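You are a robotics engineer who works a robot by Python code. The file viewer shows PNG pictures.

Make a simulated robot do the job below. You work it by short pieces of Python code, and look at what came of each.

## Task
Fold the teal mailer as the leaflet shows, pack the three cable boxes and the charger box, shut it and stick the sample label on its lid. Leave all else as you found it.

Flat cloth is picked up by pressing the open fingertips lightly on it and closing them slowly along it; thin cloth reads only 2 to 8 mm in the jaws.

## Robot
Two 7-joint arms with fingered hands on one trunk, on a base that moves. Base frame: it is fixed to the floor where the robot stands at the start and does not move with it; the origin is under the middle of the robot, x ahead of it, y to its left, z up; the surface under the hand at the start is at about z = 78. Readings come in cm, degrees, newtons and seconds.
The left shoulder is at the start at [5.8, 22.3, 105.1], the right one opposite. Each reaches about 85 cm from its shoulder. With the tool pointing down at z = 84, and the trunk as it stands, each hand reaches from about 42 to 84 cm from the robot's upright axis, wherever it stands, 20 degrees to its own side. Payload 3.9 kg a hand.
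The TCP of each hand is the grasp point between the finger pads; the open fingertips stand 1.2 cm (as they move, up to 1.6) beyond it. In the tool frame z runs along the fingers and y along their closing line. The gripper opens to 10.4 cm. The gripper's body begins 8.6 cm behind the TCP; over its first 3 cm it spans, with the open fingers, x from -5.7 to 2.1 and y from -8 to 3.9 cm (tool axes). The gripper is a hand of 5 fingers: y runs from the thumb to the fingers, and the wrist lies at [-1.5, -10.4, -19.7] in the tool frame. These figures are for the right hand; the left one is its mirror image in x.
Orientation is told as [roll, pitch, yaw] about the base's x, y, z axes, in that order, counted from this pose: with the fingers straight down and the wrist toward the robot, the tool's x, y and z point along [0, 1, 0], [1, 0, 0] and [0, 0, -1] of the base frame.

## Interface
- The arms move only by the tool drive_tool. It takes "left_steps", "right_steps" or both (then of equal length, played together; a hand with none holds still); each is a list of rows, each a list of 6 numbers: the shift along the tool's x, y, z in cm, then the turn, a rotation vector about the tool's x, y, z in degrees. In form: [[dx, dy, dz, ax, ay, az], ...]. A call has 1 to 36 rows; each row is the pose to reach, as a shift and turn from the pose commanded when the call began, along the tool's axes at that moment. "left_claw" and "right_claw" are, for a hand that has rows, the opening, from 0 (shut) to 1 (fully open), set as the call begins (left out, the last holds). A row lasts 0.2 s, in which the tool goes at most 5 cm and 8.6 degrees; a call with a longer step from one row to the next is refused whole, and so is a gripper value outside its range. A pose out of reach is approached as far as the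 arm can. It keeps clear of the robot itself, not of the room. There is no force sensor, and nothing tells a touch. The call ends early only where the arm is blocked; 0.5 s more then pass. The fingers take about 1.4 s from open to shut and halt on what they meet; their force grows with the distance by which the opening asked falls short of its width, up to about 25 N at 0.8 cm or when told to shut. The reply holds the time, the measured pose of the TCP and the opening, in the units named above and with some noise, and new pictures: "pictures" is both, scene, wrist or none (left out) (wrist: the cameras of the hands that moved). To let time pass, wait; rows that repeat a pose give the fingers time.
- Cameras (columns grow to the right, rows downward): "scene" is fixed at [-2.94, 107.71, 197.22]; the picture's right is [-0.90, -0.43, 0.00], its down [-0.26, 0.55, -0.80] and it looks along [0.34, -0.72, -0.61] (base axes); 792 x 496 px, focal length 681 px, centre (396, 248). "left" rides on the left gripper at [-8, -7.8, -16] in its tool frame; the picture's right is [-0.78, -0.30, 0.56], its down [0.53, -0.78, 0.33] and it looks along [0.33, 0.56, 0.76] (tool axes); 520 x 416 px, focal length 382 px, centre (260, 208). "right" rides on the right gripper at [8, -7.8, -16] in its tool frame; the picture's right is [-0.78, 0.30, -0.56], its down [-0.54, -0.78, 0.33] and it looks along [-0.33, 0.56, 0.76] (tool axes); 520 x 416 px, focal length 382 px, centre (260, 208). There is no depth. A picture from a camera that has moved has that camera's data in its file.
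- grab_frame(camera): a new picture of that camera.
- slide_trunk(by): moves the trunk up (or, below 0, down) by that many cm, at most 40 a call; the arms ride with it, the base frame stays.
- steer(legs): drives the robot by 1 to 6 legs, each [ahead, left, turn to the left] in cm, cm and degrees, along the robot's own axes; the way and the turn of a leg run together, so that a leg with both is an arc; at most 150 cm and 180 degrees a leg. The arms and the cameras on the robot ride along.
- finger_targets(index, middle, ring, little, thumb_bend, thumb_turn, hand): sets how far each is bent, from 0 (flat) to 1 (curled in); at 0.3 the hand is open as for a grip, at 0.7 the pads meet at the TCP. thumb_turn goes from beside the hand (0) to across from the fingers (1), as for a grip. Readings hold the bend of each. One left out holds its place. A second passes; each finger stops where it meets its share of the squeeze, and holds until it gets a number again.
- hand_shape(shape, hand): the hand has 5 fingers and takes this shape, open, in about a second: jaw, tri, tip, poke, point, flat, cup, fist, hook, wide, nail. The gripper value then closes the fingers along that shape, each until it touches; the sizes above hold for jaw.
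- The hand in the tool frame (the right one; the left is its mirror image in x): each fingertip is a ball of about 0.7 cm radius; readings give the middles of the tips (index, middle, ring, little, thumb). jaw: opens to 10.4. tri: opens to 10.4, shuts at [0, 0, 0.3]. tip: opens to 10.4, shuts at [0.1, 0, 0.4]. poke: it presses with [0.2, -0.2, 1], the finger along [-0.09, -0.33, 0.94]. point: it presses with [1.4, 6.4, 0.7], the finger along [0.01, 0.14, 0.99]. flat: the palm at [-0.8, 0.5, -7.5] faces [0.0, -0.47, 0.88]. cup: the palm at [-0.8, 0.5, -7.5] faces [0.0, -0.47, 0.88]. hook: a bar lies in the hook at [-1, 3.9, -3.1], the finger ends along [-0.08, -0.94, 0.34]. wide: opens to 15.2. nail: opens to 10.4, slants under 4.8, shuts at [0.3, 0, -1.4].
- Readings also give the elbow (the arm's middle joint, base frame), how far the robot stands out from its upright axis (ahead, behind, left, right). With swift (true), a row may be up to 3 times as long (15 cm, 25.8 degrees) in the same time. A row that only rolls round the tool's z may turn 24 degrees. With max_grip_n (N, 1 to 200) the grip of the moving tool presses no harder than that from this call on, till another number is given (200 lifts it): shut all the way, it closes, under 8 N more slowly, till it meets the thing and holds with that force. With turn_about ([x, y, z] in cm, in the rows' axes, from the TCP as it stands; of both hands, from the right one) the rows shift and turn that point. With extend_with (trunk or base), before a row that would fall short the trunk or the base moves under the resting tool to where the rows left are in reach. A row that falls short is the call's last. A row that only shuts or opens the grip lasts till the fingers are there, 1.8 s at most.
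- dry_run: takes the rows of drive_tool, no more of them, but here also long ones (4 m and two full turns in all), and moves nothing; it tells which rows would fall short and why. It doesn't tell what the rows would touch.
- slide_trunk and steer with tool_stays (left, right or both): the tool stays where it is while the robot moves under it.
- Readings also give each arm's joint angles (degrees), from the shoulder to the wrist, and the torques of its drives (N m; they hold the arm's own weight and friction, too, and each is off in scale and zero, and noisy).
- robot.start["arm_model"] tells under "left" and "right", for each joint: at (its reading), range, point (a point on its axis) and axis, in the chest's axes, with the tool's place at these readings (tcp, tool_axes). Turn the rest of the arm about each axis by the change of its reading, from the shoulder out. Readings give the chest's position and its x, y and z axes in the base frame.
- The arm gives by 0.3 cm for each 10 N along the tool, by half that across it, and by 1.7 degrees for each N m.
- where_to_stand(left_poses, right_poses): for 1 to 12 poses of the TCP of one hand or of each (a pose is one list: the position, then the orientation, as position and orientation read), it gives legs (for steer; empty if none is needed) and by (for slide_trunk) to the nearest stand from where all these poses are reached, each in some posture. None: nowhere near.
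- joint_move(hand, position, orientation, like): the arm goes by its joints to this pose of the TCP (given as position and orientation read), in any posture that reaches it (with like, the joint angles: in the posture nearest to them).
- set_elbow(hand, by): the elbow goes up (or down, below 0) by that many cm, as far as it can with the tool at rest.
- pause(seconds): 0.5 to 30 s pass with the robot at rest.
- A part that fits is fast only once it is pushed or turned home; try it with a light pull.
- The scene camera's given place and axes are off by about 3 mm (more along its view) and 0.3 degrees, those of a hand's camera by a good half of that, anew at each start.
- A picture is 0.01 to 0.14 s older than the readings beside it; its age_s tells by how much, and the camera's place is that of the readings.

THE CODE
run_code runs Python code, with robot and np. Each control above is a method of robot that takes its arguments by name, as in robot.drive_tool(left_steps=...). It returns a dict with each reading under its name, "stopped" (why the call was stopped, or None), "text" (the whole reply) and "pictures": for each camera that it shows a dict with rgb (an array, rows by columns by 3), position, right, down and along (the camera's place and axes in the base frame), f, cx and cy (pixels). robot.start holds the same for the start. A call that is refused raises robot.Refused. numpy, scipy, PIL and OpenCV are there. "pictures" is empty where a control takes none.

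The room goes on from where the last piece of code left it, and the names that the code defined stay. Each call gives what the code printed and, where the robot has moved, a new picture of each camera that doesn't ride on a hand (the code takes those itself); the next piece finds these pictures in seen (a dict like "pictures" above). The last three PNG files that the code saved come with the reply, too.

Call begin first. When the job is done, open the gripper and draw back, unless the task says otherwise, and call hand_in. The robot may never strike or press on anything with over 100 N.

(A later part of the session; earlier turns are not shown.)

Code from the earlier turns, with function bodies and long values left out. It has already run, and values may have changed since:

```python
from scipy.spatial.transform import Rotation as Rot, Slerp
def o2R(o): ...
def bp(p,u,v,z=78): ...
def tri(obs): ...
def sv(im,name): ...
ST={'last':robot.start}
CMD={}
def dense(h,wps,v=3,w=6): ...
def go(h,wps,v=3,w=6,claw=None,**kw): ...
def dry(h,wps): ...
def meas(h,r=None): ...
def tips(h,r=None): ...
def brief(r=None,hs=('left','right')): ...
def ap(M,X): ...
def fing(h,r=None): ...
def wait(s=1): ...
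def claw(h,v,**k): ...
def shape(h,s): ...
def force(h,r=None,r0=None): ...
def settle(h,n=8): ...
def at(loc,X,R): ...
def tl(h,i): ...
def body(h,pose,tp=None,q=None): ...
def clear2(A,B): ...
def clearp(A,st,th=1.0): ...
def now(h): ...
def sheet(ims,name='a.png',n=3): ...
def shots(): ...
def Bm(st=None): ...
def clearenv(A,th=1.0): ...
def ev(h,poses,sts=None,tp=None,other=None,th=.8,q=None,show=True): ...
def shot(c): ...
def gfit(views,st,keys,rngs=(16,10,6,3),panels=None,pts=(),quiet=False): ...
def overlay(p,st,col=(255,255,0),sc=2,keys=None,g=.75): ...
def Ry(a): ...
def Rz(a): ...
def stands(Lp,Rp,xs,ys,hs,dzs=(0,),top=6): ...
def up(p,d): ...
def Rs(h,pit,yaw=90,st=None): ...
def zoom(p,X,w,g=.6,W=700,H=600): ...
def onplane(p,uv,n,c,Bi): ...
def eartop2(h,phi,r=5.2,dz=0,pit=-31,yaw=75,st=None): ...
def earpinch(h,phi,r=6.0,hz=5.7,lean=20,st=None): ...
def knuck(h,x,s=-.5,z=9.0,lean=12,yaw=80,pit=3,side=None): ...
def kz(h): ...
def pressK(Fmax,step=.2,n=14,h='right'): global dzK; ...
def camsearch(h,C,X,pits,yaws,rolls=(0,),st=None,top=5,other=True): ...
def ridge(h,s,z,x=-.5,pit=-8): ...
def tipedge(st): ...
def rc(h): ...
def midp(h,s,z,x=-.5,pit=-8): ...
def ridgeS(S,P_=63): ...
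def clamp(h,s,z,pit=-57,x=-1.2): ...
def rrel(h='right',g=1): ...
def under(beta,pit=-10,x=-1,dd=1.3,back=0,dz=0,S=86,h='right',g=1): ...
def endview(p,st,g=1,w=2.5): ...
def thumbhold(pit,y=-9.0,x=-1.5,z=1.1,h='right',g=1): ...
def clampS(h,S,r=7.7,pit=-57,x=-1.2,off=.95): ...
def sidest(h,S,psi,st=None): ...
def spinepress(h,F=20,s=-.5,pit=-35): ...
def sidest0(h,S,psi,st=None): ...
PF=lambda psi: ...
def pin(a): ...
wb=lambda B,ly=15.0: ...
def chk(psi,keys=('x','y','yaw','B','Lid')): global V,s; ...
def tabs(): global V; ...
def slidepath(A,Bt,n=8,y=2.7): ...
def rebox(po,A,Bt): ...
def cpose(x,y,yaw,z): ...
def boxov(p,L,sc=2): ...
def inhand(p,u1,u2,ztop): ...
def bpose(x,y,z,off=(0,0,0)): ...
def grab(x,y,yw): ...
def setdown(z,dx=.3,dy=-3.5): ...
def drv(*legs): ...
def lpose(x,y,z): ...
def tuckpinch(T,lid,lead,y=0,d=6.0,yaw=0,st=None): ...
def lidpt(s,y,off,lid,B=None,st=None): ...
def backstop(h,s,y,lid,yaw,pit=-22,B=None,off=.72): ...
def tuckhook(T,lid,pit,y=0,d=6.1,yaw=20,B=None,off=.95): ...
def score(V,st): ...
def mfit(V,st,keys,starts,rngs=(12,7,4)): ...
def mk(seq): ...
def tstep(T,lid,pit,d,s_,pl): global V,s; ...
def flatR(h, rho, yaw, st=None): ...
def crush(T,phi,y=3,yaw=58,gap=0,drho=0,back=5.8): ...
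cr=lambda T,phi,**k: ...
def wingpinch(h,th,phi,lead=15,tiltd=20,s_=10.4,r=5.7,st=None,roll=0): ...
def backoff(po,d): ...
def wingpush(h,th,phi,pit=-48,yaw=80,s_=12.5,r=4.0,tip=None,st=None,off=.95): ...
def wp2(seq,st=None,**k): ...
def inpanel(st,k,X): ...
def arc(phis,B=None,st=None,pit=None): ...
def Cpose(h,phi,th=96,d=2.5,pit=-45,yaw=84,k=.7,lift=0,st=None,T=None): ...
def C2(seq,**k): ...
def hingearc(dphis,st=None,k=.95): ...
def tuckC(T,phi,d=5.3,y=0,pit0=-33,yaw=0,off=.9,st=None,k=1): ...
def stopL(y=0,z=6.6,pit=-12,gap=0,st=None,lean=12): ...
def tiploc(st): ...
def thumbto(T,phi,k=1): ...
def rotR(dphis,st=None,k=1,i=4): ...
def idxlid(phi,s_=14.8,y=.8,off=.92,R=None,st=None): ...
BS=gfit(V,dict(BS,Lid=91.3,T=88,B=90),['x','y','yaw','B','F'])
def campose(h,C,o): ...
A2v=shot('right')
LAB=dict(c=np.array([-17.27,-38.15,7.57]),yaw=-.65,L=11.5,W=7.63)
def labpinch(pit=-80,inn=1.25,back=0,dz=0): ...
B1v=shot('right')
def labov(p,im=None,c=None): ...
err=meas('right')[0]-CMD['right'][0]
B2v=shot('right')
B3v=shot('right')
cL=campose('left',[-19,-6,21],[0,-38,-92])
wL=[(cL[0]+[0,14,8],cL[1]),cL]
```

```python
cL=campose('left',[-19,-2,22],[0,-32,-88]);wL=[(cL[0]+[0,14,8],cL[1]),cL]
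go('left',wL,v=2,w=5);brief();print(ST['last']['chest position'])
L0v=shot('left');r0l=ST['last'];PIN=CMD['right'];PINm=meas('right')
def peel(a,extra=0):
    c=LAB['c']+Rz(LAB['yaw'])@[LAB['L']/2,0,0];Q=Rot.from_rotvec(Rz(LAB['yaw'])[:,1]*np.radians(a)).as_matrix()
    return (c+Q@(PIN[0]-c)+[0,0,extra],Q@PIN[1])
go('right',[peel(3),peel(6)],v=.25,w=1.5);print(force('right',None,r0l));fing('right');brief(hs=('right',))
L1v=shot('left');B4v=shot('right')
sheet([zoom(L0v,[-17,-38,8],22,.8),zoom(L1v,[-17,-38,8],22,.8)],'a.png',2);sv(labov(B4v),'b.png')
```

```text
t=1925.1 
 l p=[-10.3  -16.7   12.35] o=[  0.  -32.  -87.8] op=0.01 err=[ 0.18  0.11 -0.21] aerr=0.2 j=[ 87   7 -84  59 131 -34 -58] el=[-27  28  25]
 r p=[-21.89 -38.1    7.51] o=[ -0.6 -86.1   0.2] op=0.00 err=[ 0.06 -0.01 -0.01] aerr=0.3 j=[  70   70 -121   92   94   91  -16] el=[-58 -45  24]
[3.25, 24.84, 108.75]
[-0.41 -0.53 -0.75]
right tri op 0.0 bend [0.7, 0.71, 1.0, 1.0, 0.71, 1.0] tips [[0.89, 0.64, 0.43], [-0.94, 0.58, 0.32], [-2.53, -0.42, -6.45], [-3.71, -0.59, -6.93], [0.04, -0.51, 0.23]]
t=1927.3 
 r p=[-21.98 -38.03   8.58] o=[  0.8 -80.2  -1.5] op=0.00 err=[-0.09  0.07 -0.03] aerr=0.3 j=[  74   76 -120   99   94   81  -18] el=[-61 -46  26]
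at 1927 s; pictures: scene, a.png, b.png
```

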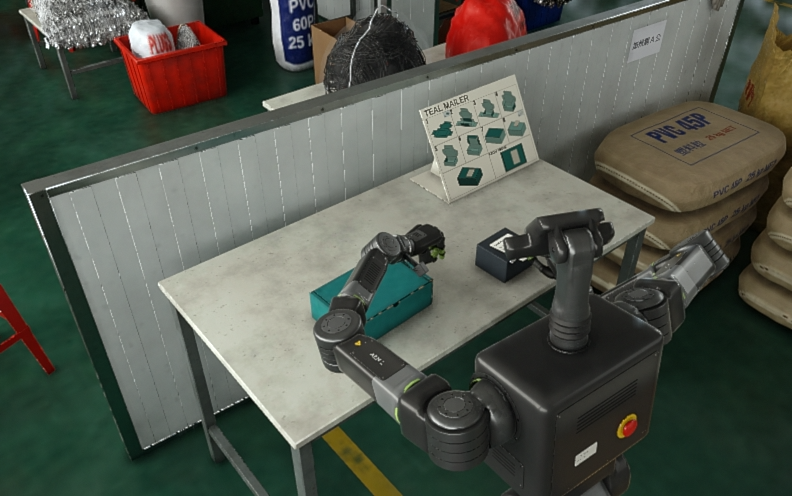

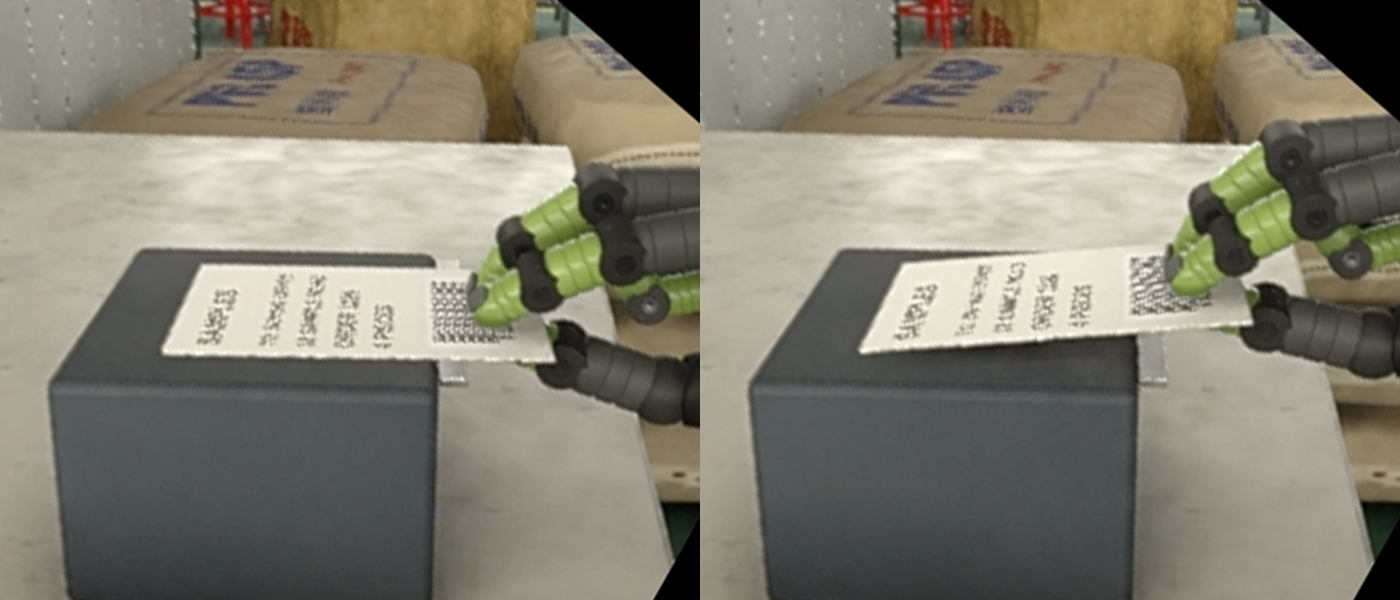

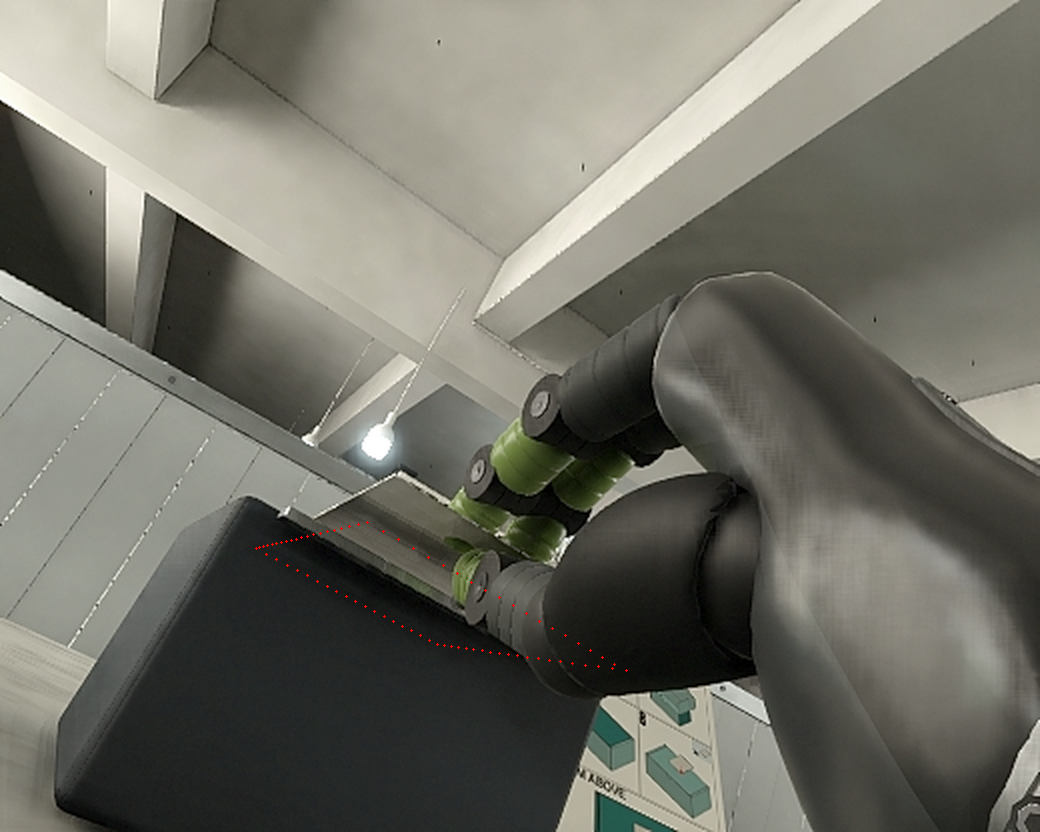

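```python
go('right',[peel(8,.5),peel(10,1.5)],v=.25,w=1.5);L2v=shot('left')
go('right',[peel(12,5)],v=.5,w=1.5);wait(1.5);L3v=shot('left');B5v=shot('right');S_=shot('scene')
sheet([zoom(L2v,[-17,-38,10],22,.8),zoom(L3v,[-17,-38,12],22,.8)],'a.png',2)
LT=(np.array([[1,1,0],[1,-1,0],[-1,-1,0],[-1,1,0]])*[LAB['L']/2,LAB['W']/2,0]@Rz(LAB['yaw']).T+LAB['c']-PIN[0])@PIN[1]   # corners in tool frame
def labnow(): p,R=meas('right');return p+LT@R.T
print(np.round(LT,2));sv(labov(B5v,c=labnow()),'b.png');sv(labov(L3v,c=labnow()),'c.png');brief(hs=('right',))
```

```text
[[ 3.81  0.7  10.41]
 [-3.82  0.7  10.41]
 [-3.81 -0.1  -1.07]
 [ 3.82 -0.1  -1.07]]
t=1933.0 
 r p=[-21.66 -38.05  14.7 ] o=[  0.1 -74.2  -1. ] op=0.00 err=[0.06 0.05 0.01] aerr=0.3 j=[  82   87 -114  112   97   62  -22] el=[-66 -47  29]
at 1933 s; pictures: scene, a.png, b.png, c.png
```

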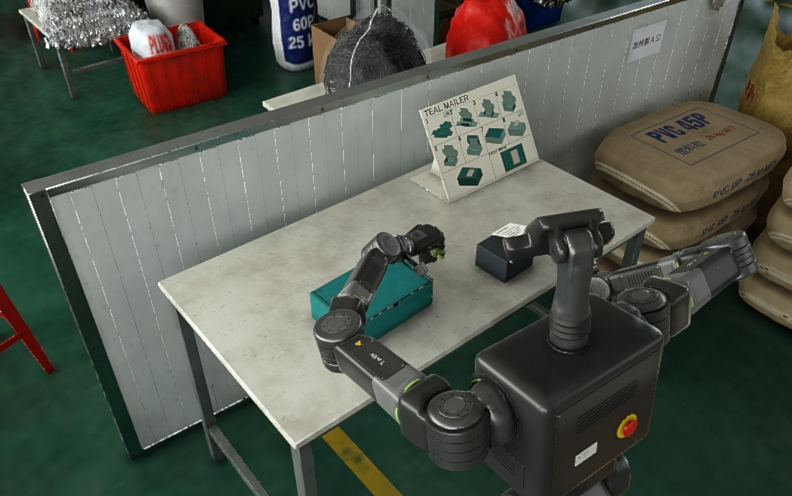

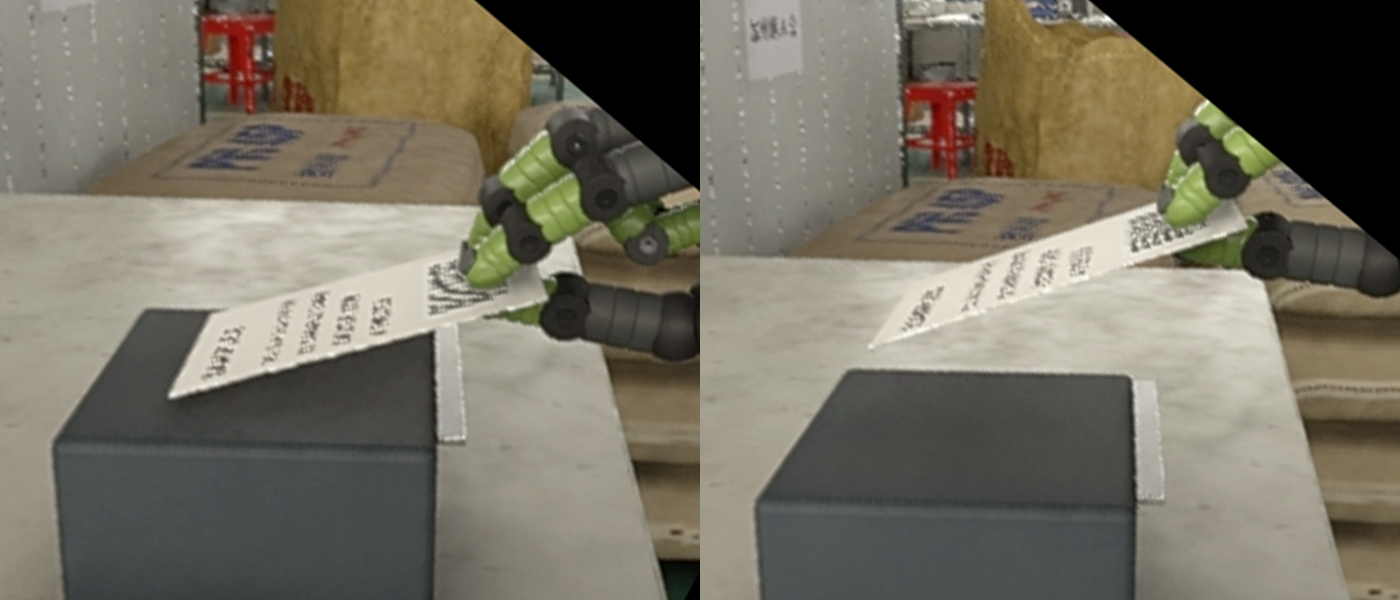

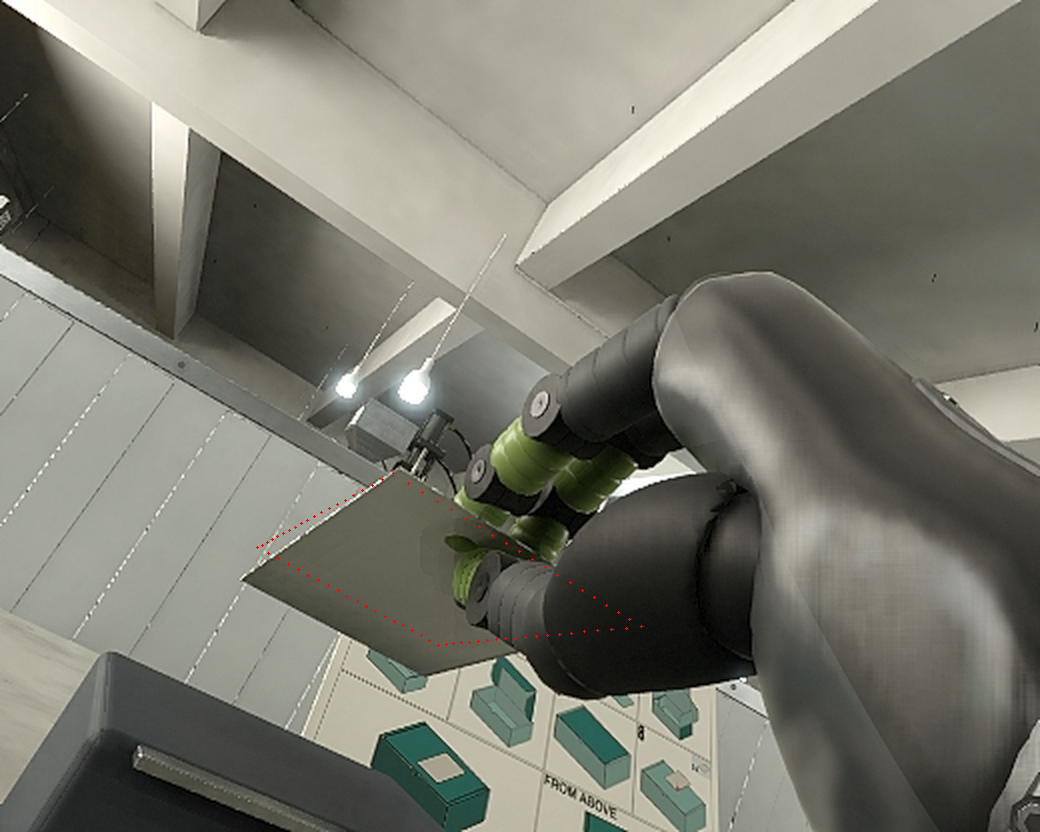

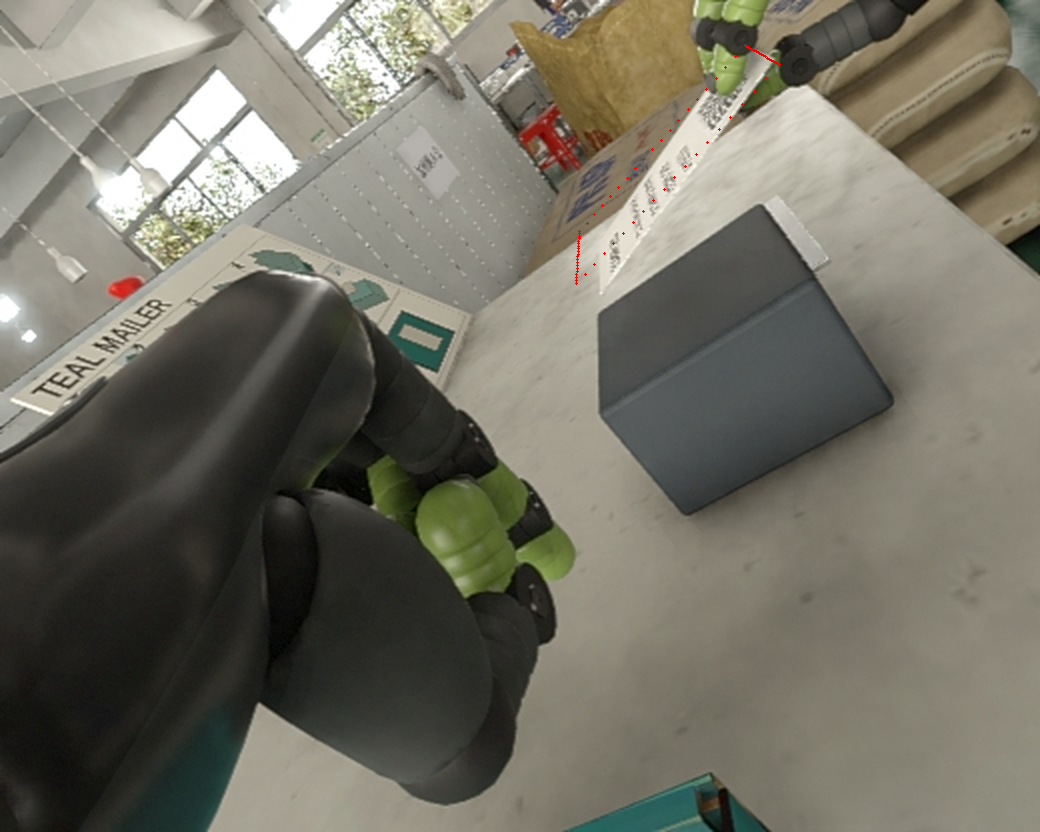

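```python
go('left',[up(CMD['left'],[0,6,8]),(np.array([-10,14,26.]),Rs('left',-18,72))],v=2,w=5)
go('right',[(np.array([-21,-36,19.]),o2R([0,-68,0])),(np.array([-20,-22,19.]),o2R([0,-66,0]))],v=1.2,w=3);brief()
def place(pit,hgt,st=None,dx=0):
    st=st or BS;run=np.sqrt(10.1**2-hgt**2)
    return at([0,0,.33],ap(Bm(st),[5.75-run+dx,-2.05,8.4+hgt]),Rz(st['yaw'])@o2R([0,pit,0]))
for pit,hg in [(-62,5),(-62,3.5),(-62,2.8),(-68,4.2),(-68,3.2),(-55,3)]: print(pit,hg,clearp(body('right',place(pit,hg)),BS,1.5),clearenv(body('right',place(pit,hg)),2))
def pokeL(x,y,z,pit=-14,yaw=75,st=None): st=st or BS;return at(tl('left',0),ap(Bm(st),[x,y,z]),Rs('left',pit,yaw,st))
pk=pokeL(4.3,-2.05,9.2)
print(clear2(body('left',pk),body('right',place(-62,3.5))))
stands([pk,up(pk,8)],[place(-62,5),place(-62,3),up(place(-62,3),[-8,0,4])],[-63,-60,-57],[2,6,10],[-20,-14,-8])
```

```text
t=1941.2 
 l p=[-9.74 14.04 25.89] o=[  0.  -18.3 -71.6] op=0.01 err=[ 0.26  0.04 -0.11] aerr=0.3 j=[116  51 -97  92 128 -47 -32] el=[-35  51  37]
 r p=[-20.03 -22.02  18.86] o=[  0.3 -65.9  -0.4] op=0.00 err=[-0.03 -0.02 -0.14] aerr=0.2 j=[  85   76 -108  135  130   64  -62] el=[-60 -46  28]
-62 5  
-62 3.5  
-62 2.8 F/thumb:1.4+ Lid/thumb:1.4- Lid/thumbtip:1.4- 
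-68 4.2  
-68 3.2 F/thumb:1.4- Lid/thumb:1.5- 
-55 3  
(4.8, 'thumb', 'indextip')
(23.0, -63, 2, -20, 0, 47, 23)
(22.5, -63, 2, -14, 0, 46, 23)
(22.4, -63, 6, -20, 0, 48, 22)
(21.3, -60, 2, -20, 0, 49, 21)
(19.5, -63, 10, -20, 0, 49, 19)
(18.8, -63, 2, -8, 0, 45, 19)
at 1941 s; pictures: scene
```

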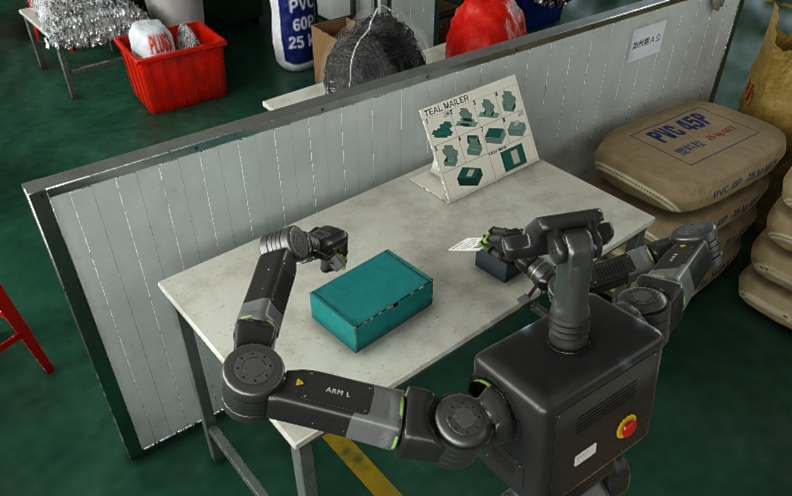

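```python
drv((-62,4,-13));brief()
hv=up(place(-70,3.9),4.5)
wR=[(np.array([-13,-16,18.]),o2R([0,-68,0])),hv]
cL=pokeL(7,3,15,pit=-14,yaw=75)
ev('right',dense('right',wR+[place(-70,3.9),place(-74,2.8)],4,8),BS,th=2,other=body('left',cL))
ev('left',dense('left',[cL,pk],4,8),BS,th=2,other=body('right',hv))
print(dry('right',wR+[place(-70,3.9)])[:60],dry('left',[cL,pk])[:60])
```

```text
robot at [-61.84   3.49   0.  ] -13.499999999999996
[-61.84   3.49 -13.5 ]
t=1943.2 
 l p=[-4.69  3.7  25.95] o=[ -0.1 -18.4 -77. ] op=0.01 err=[0. 0. 0.] aerr=0.0 j=[116  51 -97  92 128 -47 -32] el=[-26  43  37]
 r p=[-18.32 -31.18  18.97] o=[  0.4 -65.9  -5.7] op=0.00 err=[0. 0. 0.] aerr=0.0 j=[  85   76 -108  135  130   64  -62] el=[-60 -52  28]
  0 [ 68  70 -90 135 132  63 -69] e=0.0 |   (33.9, 'indextip', 'palm')
  1 [ 58  64 -79 134 133  63 -76] e=0.0 |   (30.8, 'indextip', 'palm')
  2 [ 52  57 -72 133 133  62 -83] e=0.0 |   (27.8, 'indextip', 'palm')
  3 [ 48  50 -68 131 133  61 -89] e=0.0 |   (24.9, 'indextip', 'palm')
  4 [ 46  43 -65 129 132  60 -94] e=0.0 |   (22.0, 'indextip', 'palm')
  5 [ 44  34 -64 125 130  59 -99] e=0.0 |   (18.7, 'indextip', 'index')
  6 [  43   26  -64  121  128   59 -102] e=0.0 |   (15.3, 'indextip', 'index')
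  7 [  42   18  -63  115  125   58 -105] e=0.0 |   (12.2, 'indextip', 'index')
  8 [  41   11  -63  109  121   56 -106] e=0.0 |   (9.5, 'indextip', 'index')
  9 [  37   10  -61  107  117   53 -103] e=0.0 |   (9.7, 'indextip', 'index')
  10 [ 33   9 -60 104 111  50 -99] e=0.0 | F/thumb:1.9-  (10.0, 'indextip', 'indextip')
  11 [ 29   8 -58 101  99  46 -91] e=0.0 | F/thumb:0.5- F/thumbtip:1.6+ Lid/thumb:0.7- Lid/thumbtip:0.8- T/thumb:0.7+ T/thumbtip:1.3+  (10.6, 'indextip', 'indextip')
  0 [ 98  48 -75  88 113 -56 -28] e=0.0 |   (6.9, 'indextip', 'indextip')
  1 [ 88  44 -64  83 104 -61 -29] e=0.0 |   (6.8, 'indextip', 'indextip')
  2 [ 82  40 -57  78  99 -64 -32] e=0.0 |   (7.9, 'indextip', 'indextip')
  3 [ 79  36 -53  72  95 -66 -35] e=0.0 |   (9.5, 'index', 'indextip')
  4 [ 75  34 -51  74  91 -65 -34] e=0.0 |   (8.0, 'thumbtip', 'indextip')
  5 [ 72  32 -50  76  87 -64 -32] e=0.0 |   (6.8, 'thumbtip', 'indextip')
  6 [ 70  31 -50  77  84 -62 -30] e=0.0 | Lid/indextip:0.2-  (5.0, 'thumb', 'indextip')
every row is in reach
right fingertips at the last pose, as  every row is in reach
left fingertips at the last pose, as n
at 1943 s; pictures: scene
```

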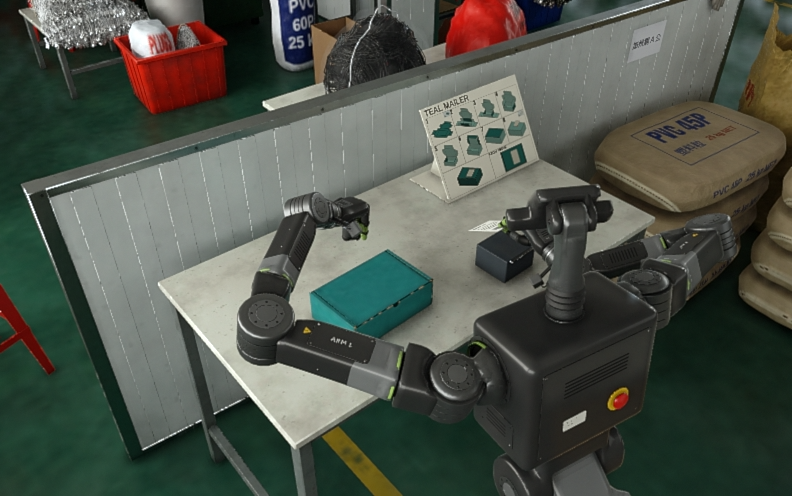

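```python
cL=campose('left',[-10,18,33],[0,-2,-80]);print(cL[0])
go('left',[cL],v=1.5,w=4)
V=shots();BS=gfit([V[0],V[2]],BS,['x','y','yaw'],rngs=(6,3))
hv=up(place(-70,3.9),4.0)
go('right',[(np.array([-13,-16,18.]),o2R([0,-68,0])),hv],v=1,w=3);wait(1);brief()
V=shots()
def tgt(st=None): return ap(Bm(st or BS),np.array([[5.75,3.81,0],[5.75,-3.81,0],[-5.75,-3.81,0],[-5.75,3.81,0]])+[0,-2.05,8.33])
sv(labov(V[0],overlay(V[0],BS,keys=['Lid','PL','PR','F']),c=tgt()),'l.png');sv(labov(V[1],c=tgt()),'r.png');sv(zoom(V[2],ap(Bm(),[0,0,9]),40,.8,1000,800),'s.png')
```

```text
[-0.67 11.16 17.28]
[109, 152] med 0.60 {'x': -3.83, 'y': 0.52, 'yaw': 0.55}
t=1954.8 
 l p=[-0.66 11.23 17.26] o=[  0.1  -1.9 -79.9] op=0.01 err=[ 0.01  0.07 -0.02] aerr=0.2 j=[ 112   48 -102   79  125  -60  -43] el=[-25  42  36]
 r p=[-7.84 -1.62 16.42] o=[ -0.2 -70.    0.8] op=0.00 err=[-0.15 -0.05  0.01] aerr=0.1 j=[  77   16 -102  110  138   87  -79] el=[-35 -33  19]
at 1955 s; pictures: scene, l.png, r.png, s.png
```

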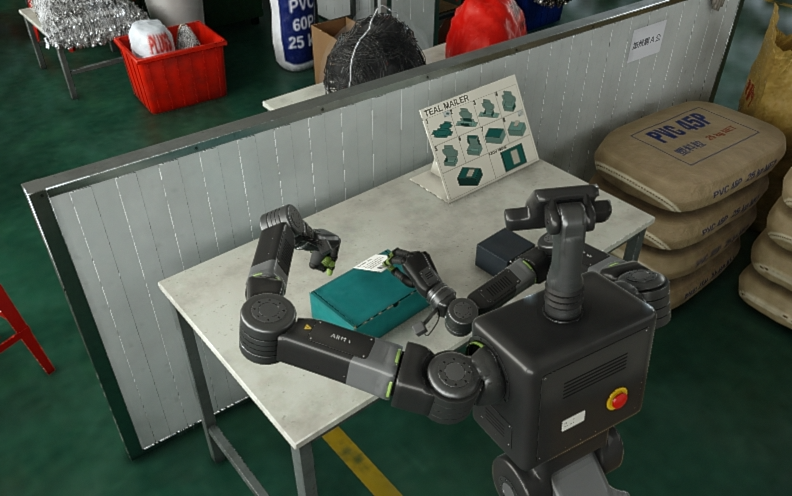

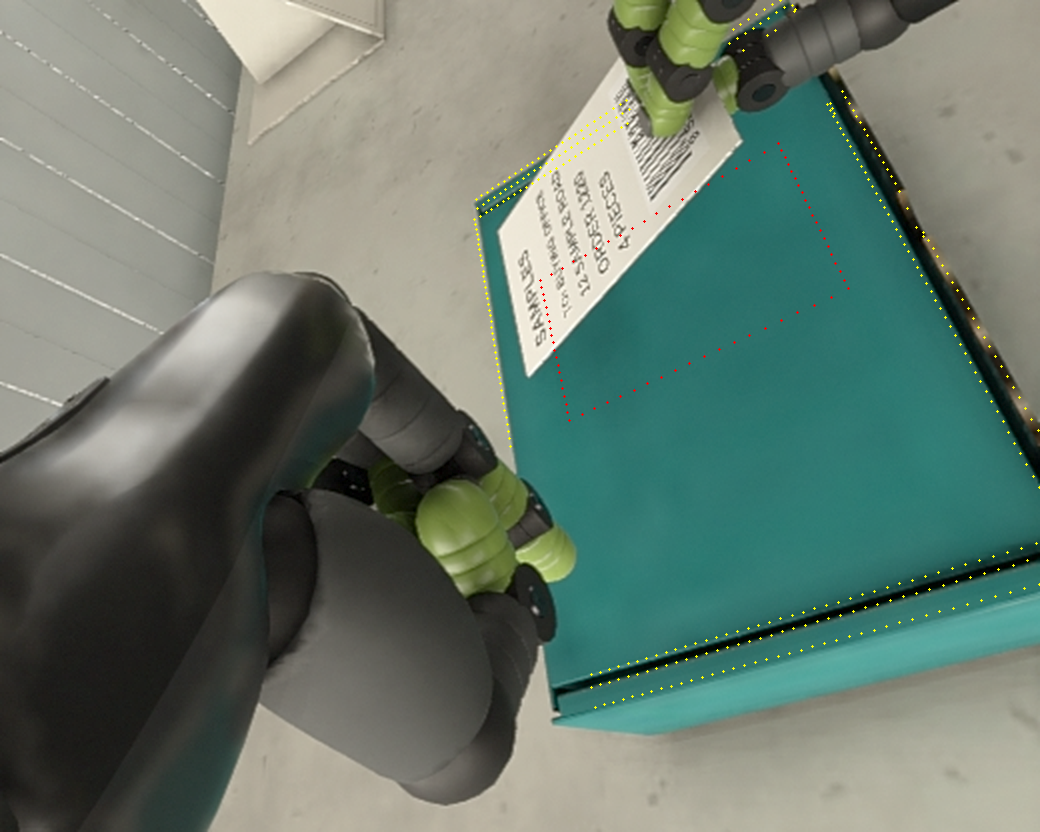

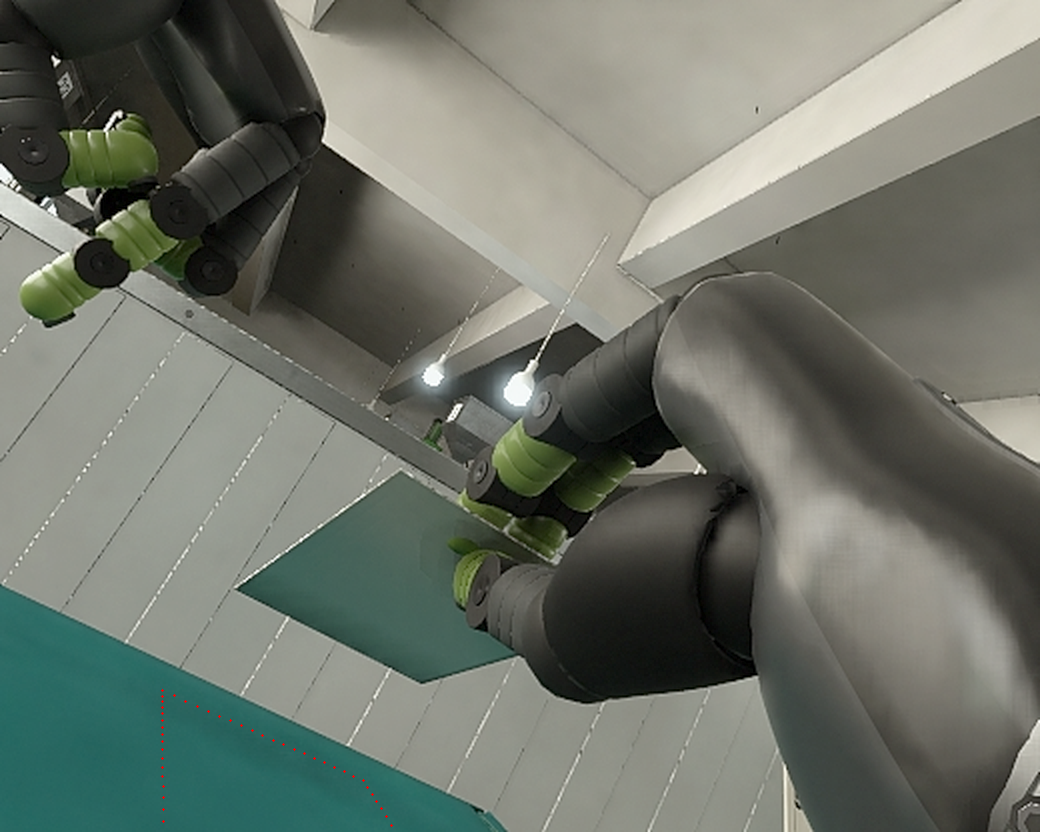

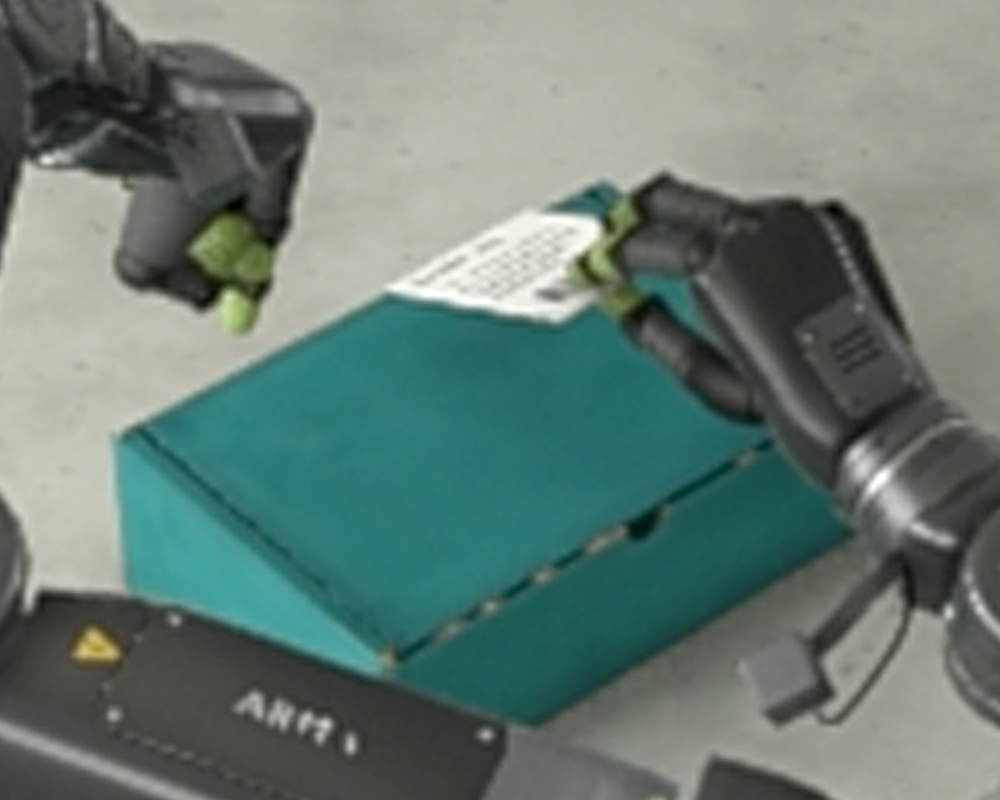

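```python
BS=gfit(V,BS,['x','y','yaw'],rngs=(6,3),panels=['PL','PR','F','SL','B','Lid'])
Bi=np.linalg.inv(Bm())
CO={}
for n,(a,b) in dict(FL=((529,377),(237,589)),FR=((497,233),(423,683)),NL=((741,143),(401,471))).items():
    X,e=tri([(V[0],a[0]/2,a[1]/2),(V[1],b[0]/2,b[1]/2)]);CO[n]=X;print(n,np.round(ap(Bi,X),2),np.round(e,2))
print('W',np.linalg.norm(CO['FL']-CO['FR']),'L',np.linalg.norm(CO['FL']-CO['NL']))
# lid outline from the left picture
for u,v in [(481,213),(557,688),(826,98),(1036,487)]: print((u,v),np.round(ap(Bi,bp(V[0],u/2,v/2,8.35)),2))
sheet([zoom(V[0],CO['FL'],5,.9,500,500),zoom(V[0],CO['FR'],5,.9,500,500),zoom(V[0],CO['NL'],5,.9,500,500),zoom(V[1],CO['FL'],5,.9,500,500),zoom(V[1],CO['FR'],5,.9,500,500),zoom(V[1],CO['NL'],5,.9,500,500)],'a.png',3)
```

```text
[48, 25, 65] med 0.56 {'x': -3.88, 'y': 0.51, 'yaw': 0.71}
FL [ 5.27  1.61 12.1 ] [0.06 0.06]
FR [ 5.51 -5.96 12.12] [0.03 0.03]
NL [-4.99  1.54 16.84] [0.03 0.03]
W 7.574403006038852 L 11.309287564395794
(481, 213) [  8.32 -12.16   8.35]
(557, 688) [ 8.46 11.8   8.35]
(826, 98) [-7.95 -6.68  8.35]
(1036, 487) [-7.76 10.33  8.35]
at 1955 s; pictures: a.png
```

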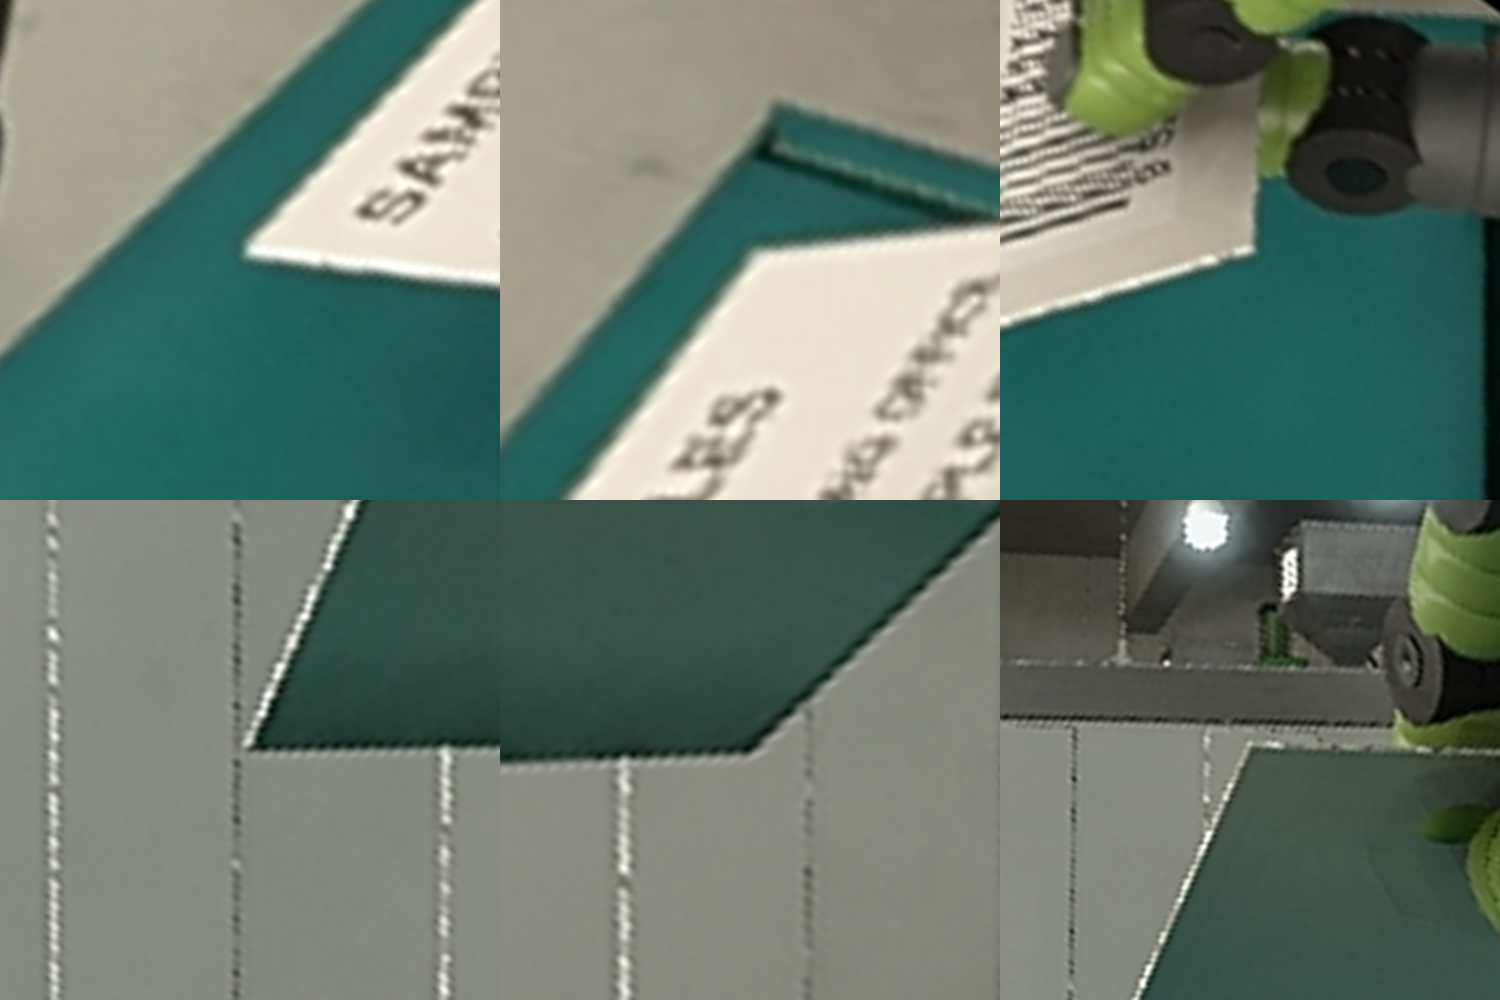

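```python
cF=(CO['FL']+CO['FR'])/2;p,R=CMD['right'];Q=Rz(-1.2)
p1=(cF+Q@(p-cF)+[.35,0,0],Q@R)
go('right',[up(p1,-1.5),up(p1,-3.15)],v=.4,w=1.5);wait(1);brief(hs=('right',))
V=shots();sv(labov(V[0],c=tgt()),'l.png');sv(labov(V[1],c=tgt()),'r.png')
```

```text
t=1958.1 
 r p=[-7.36 -1.4  13.14] o=[ -0.4 -69.9   0.1] op=0.02 err=[-0.02 -0.03 -0.12] aerr=0.4 j=[  74   15 -104  105  134   87  -77] el=[-35 -32  17]
at 1958 s; pictures: scene, l.png, r.png
```

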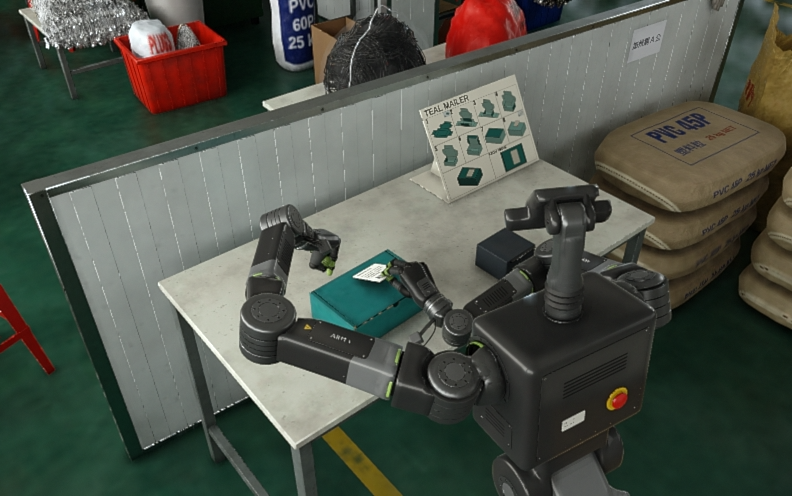

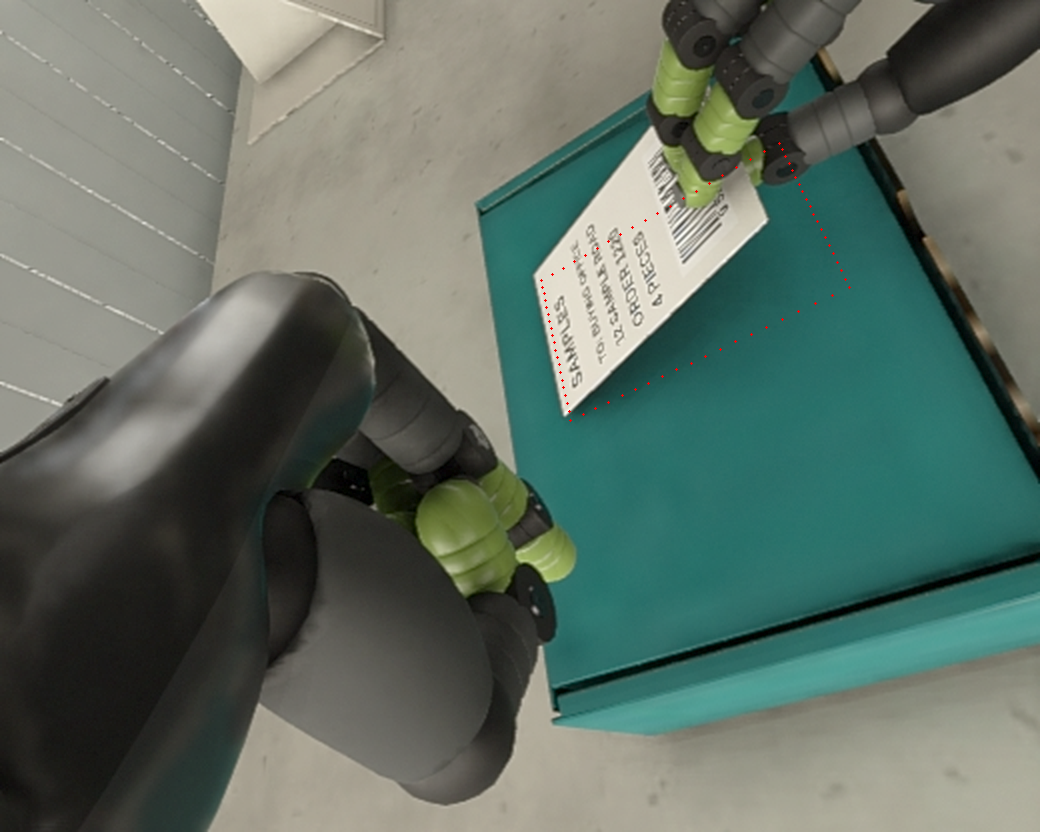

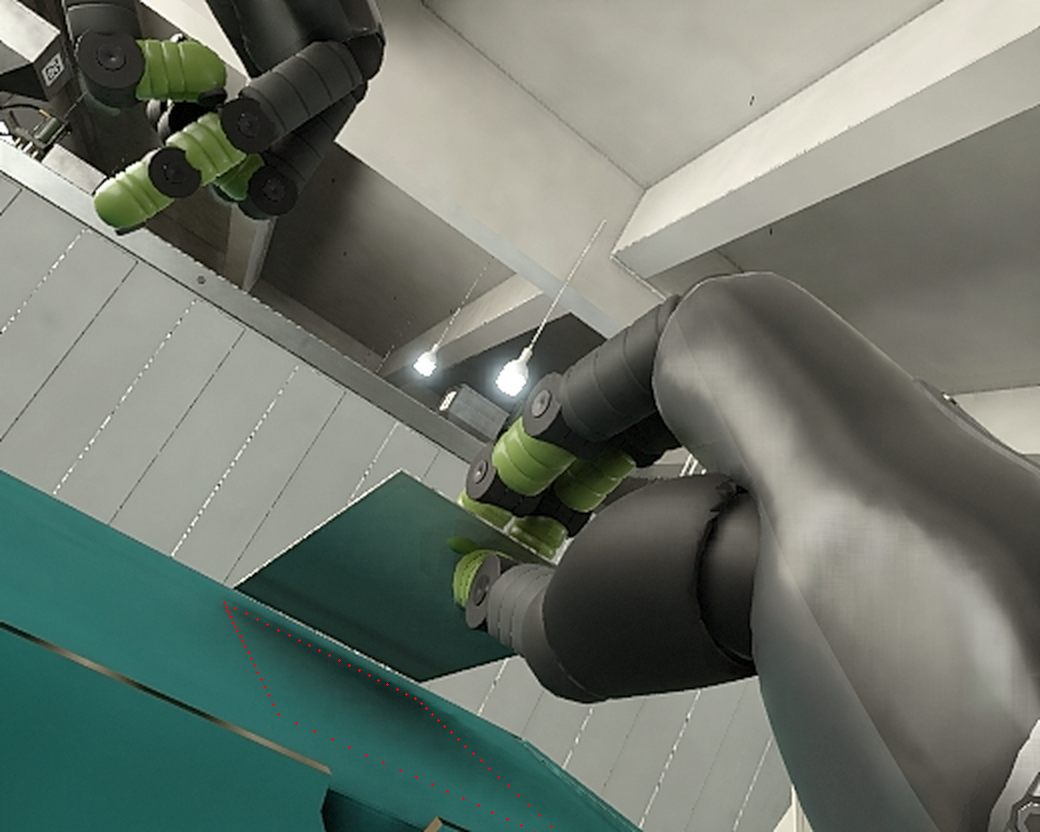

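```python
p,R=CMD['right']
w=[(p+[0,0,-.45],R),(p+[-.25,0,-1.1],R),(p+[-.5,0,-1.85],Ry(-1)@R)]
print(clearp(body('right',w[-1]),BS,2))
go('right',w,v=.2,w=1.5);wait(1);brief(hs=('right',))
V=shots();sv(labov(V[0],c=tgt()),'l.png');sv(labov(V[1],c=tgt()),'r.png')
```

```text
F/thumb:0.7- F/thumbtip:1.9+ Lid/thumb:1.0- Lid/thumbtip:1.0- T/thumb:1.0+ T/thumbtip:1.6+
t=1961.8 
 r p=[-7.83 -1.54 11.42] o=[  0.6 -71.   -1.5] op=0.03 err=[ 0.01 -0.16  0.01] aerr=0.3 j=[  72   14 -105  103  131   88  -75] el=[-36 -31  16]
at 1962 s; pictures: scene, l.png, r.png
```

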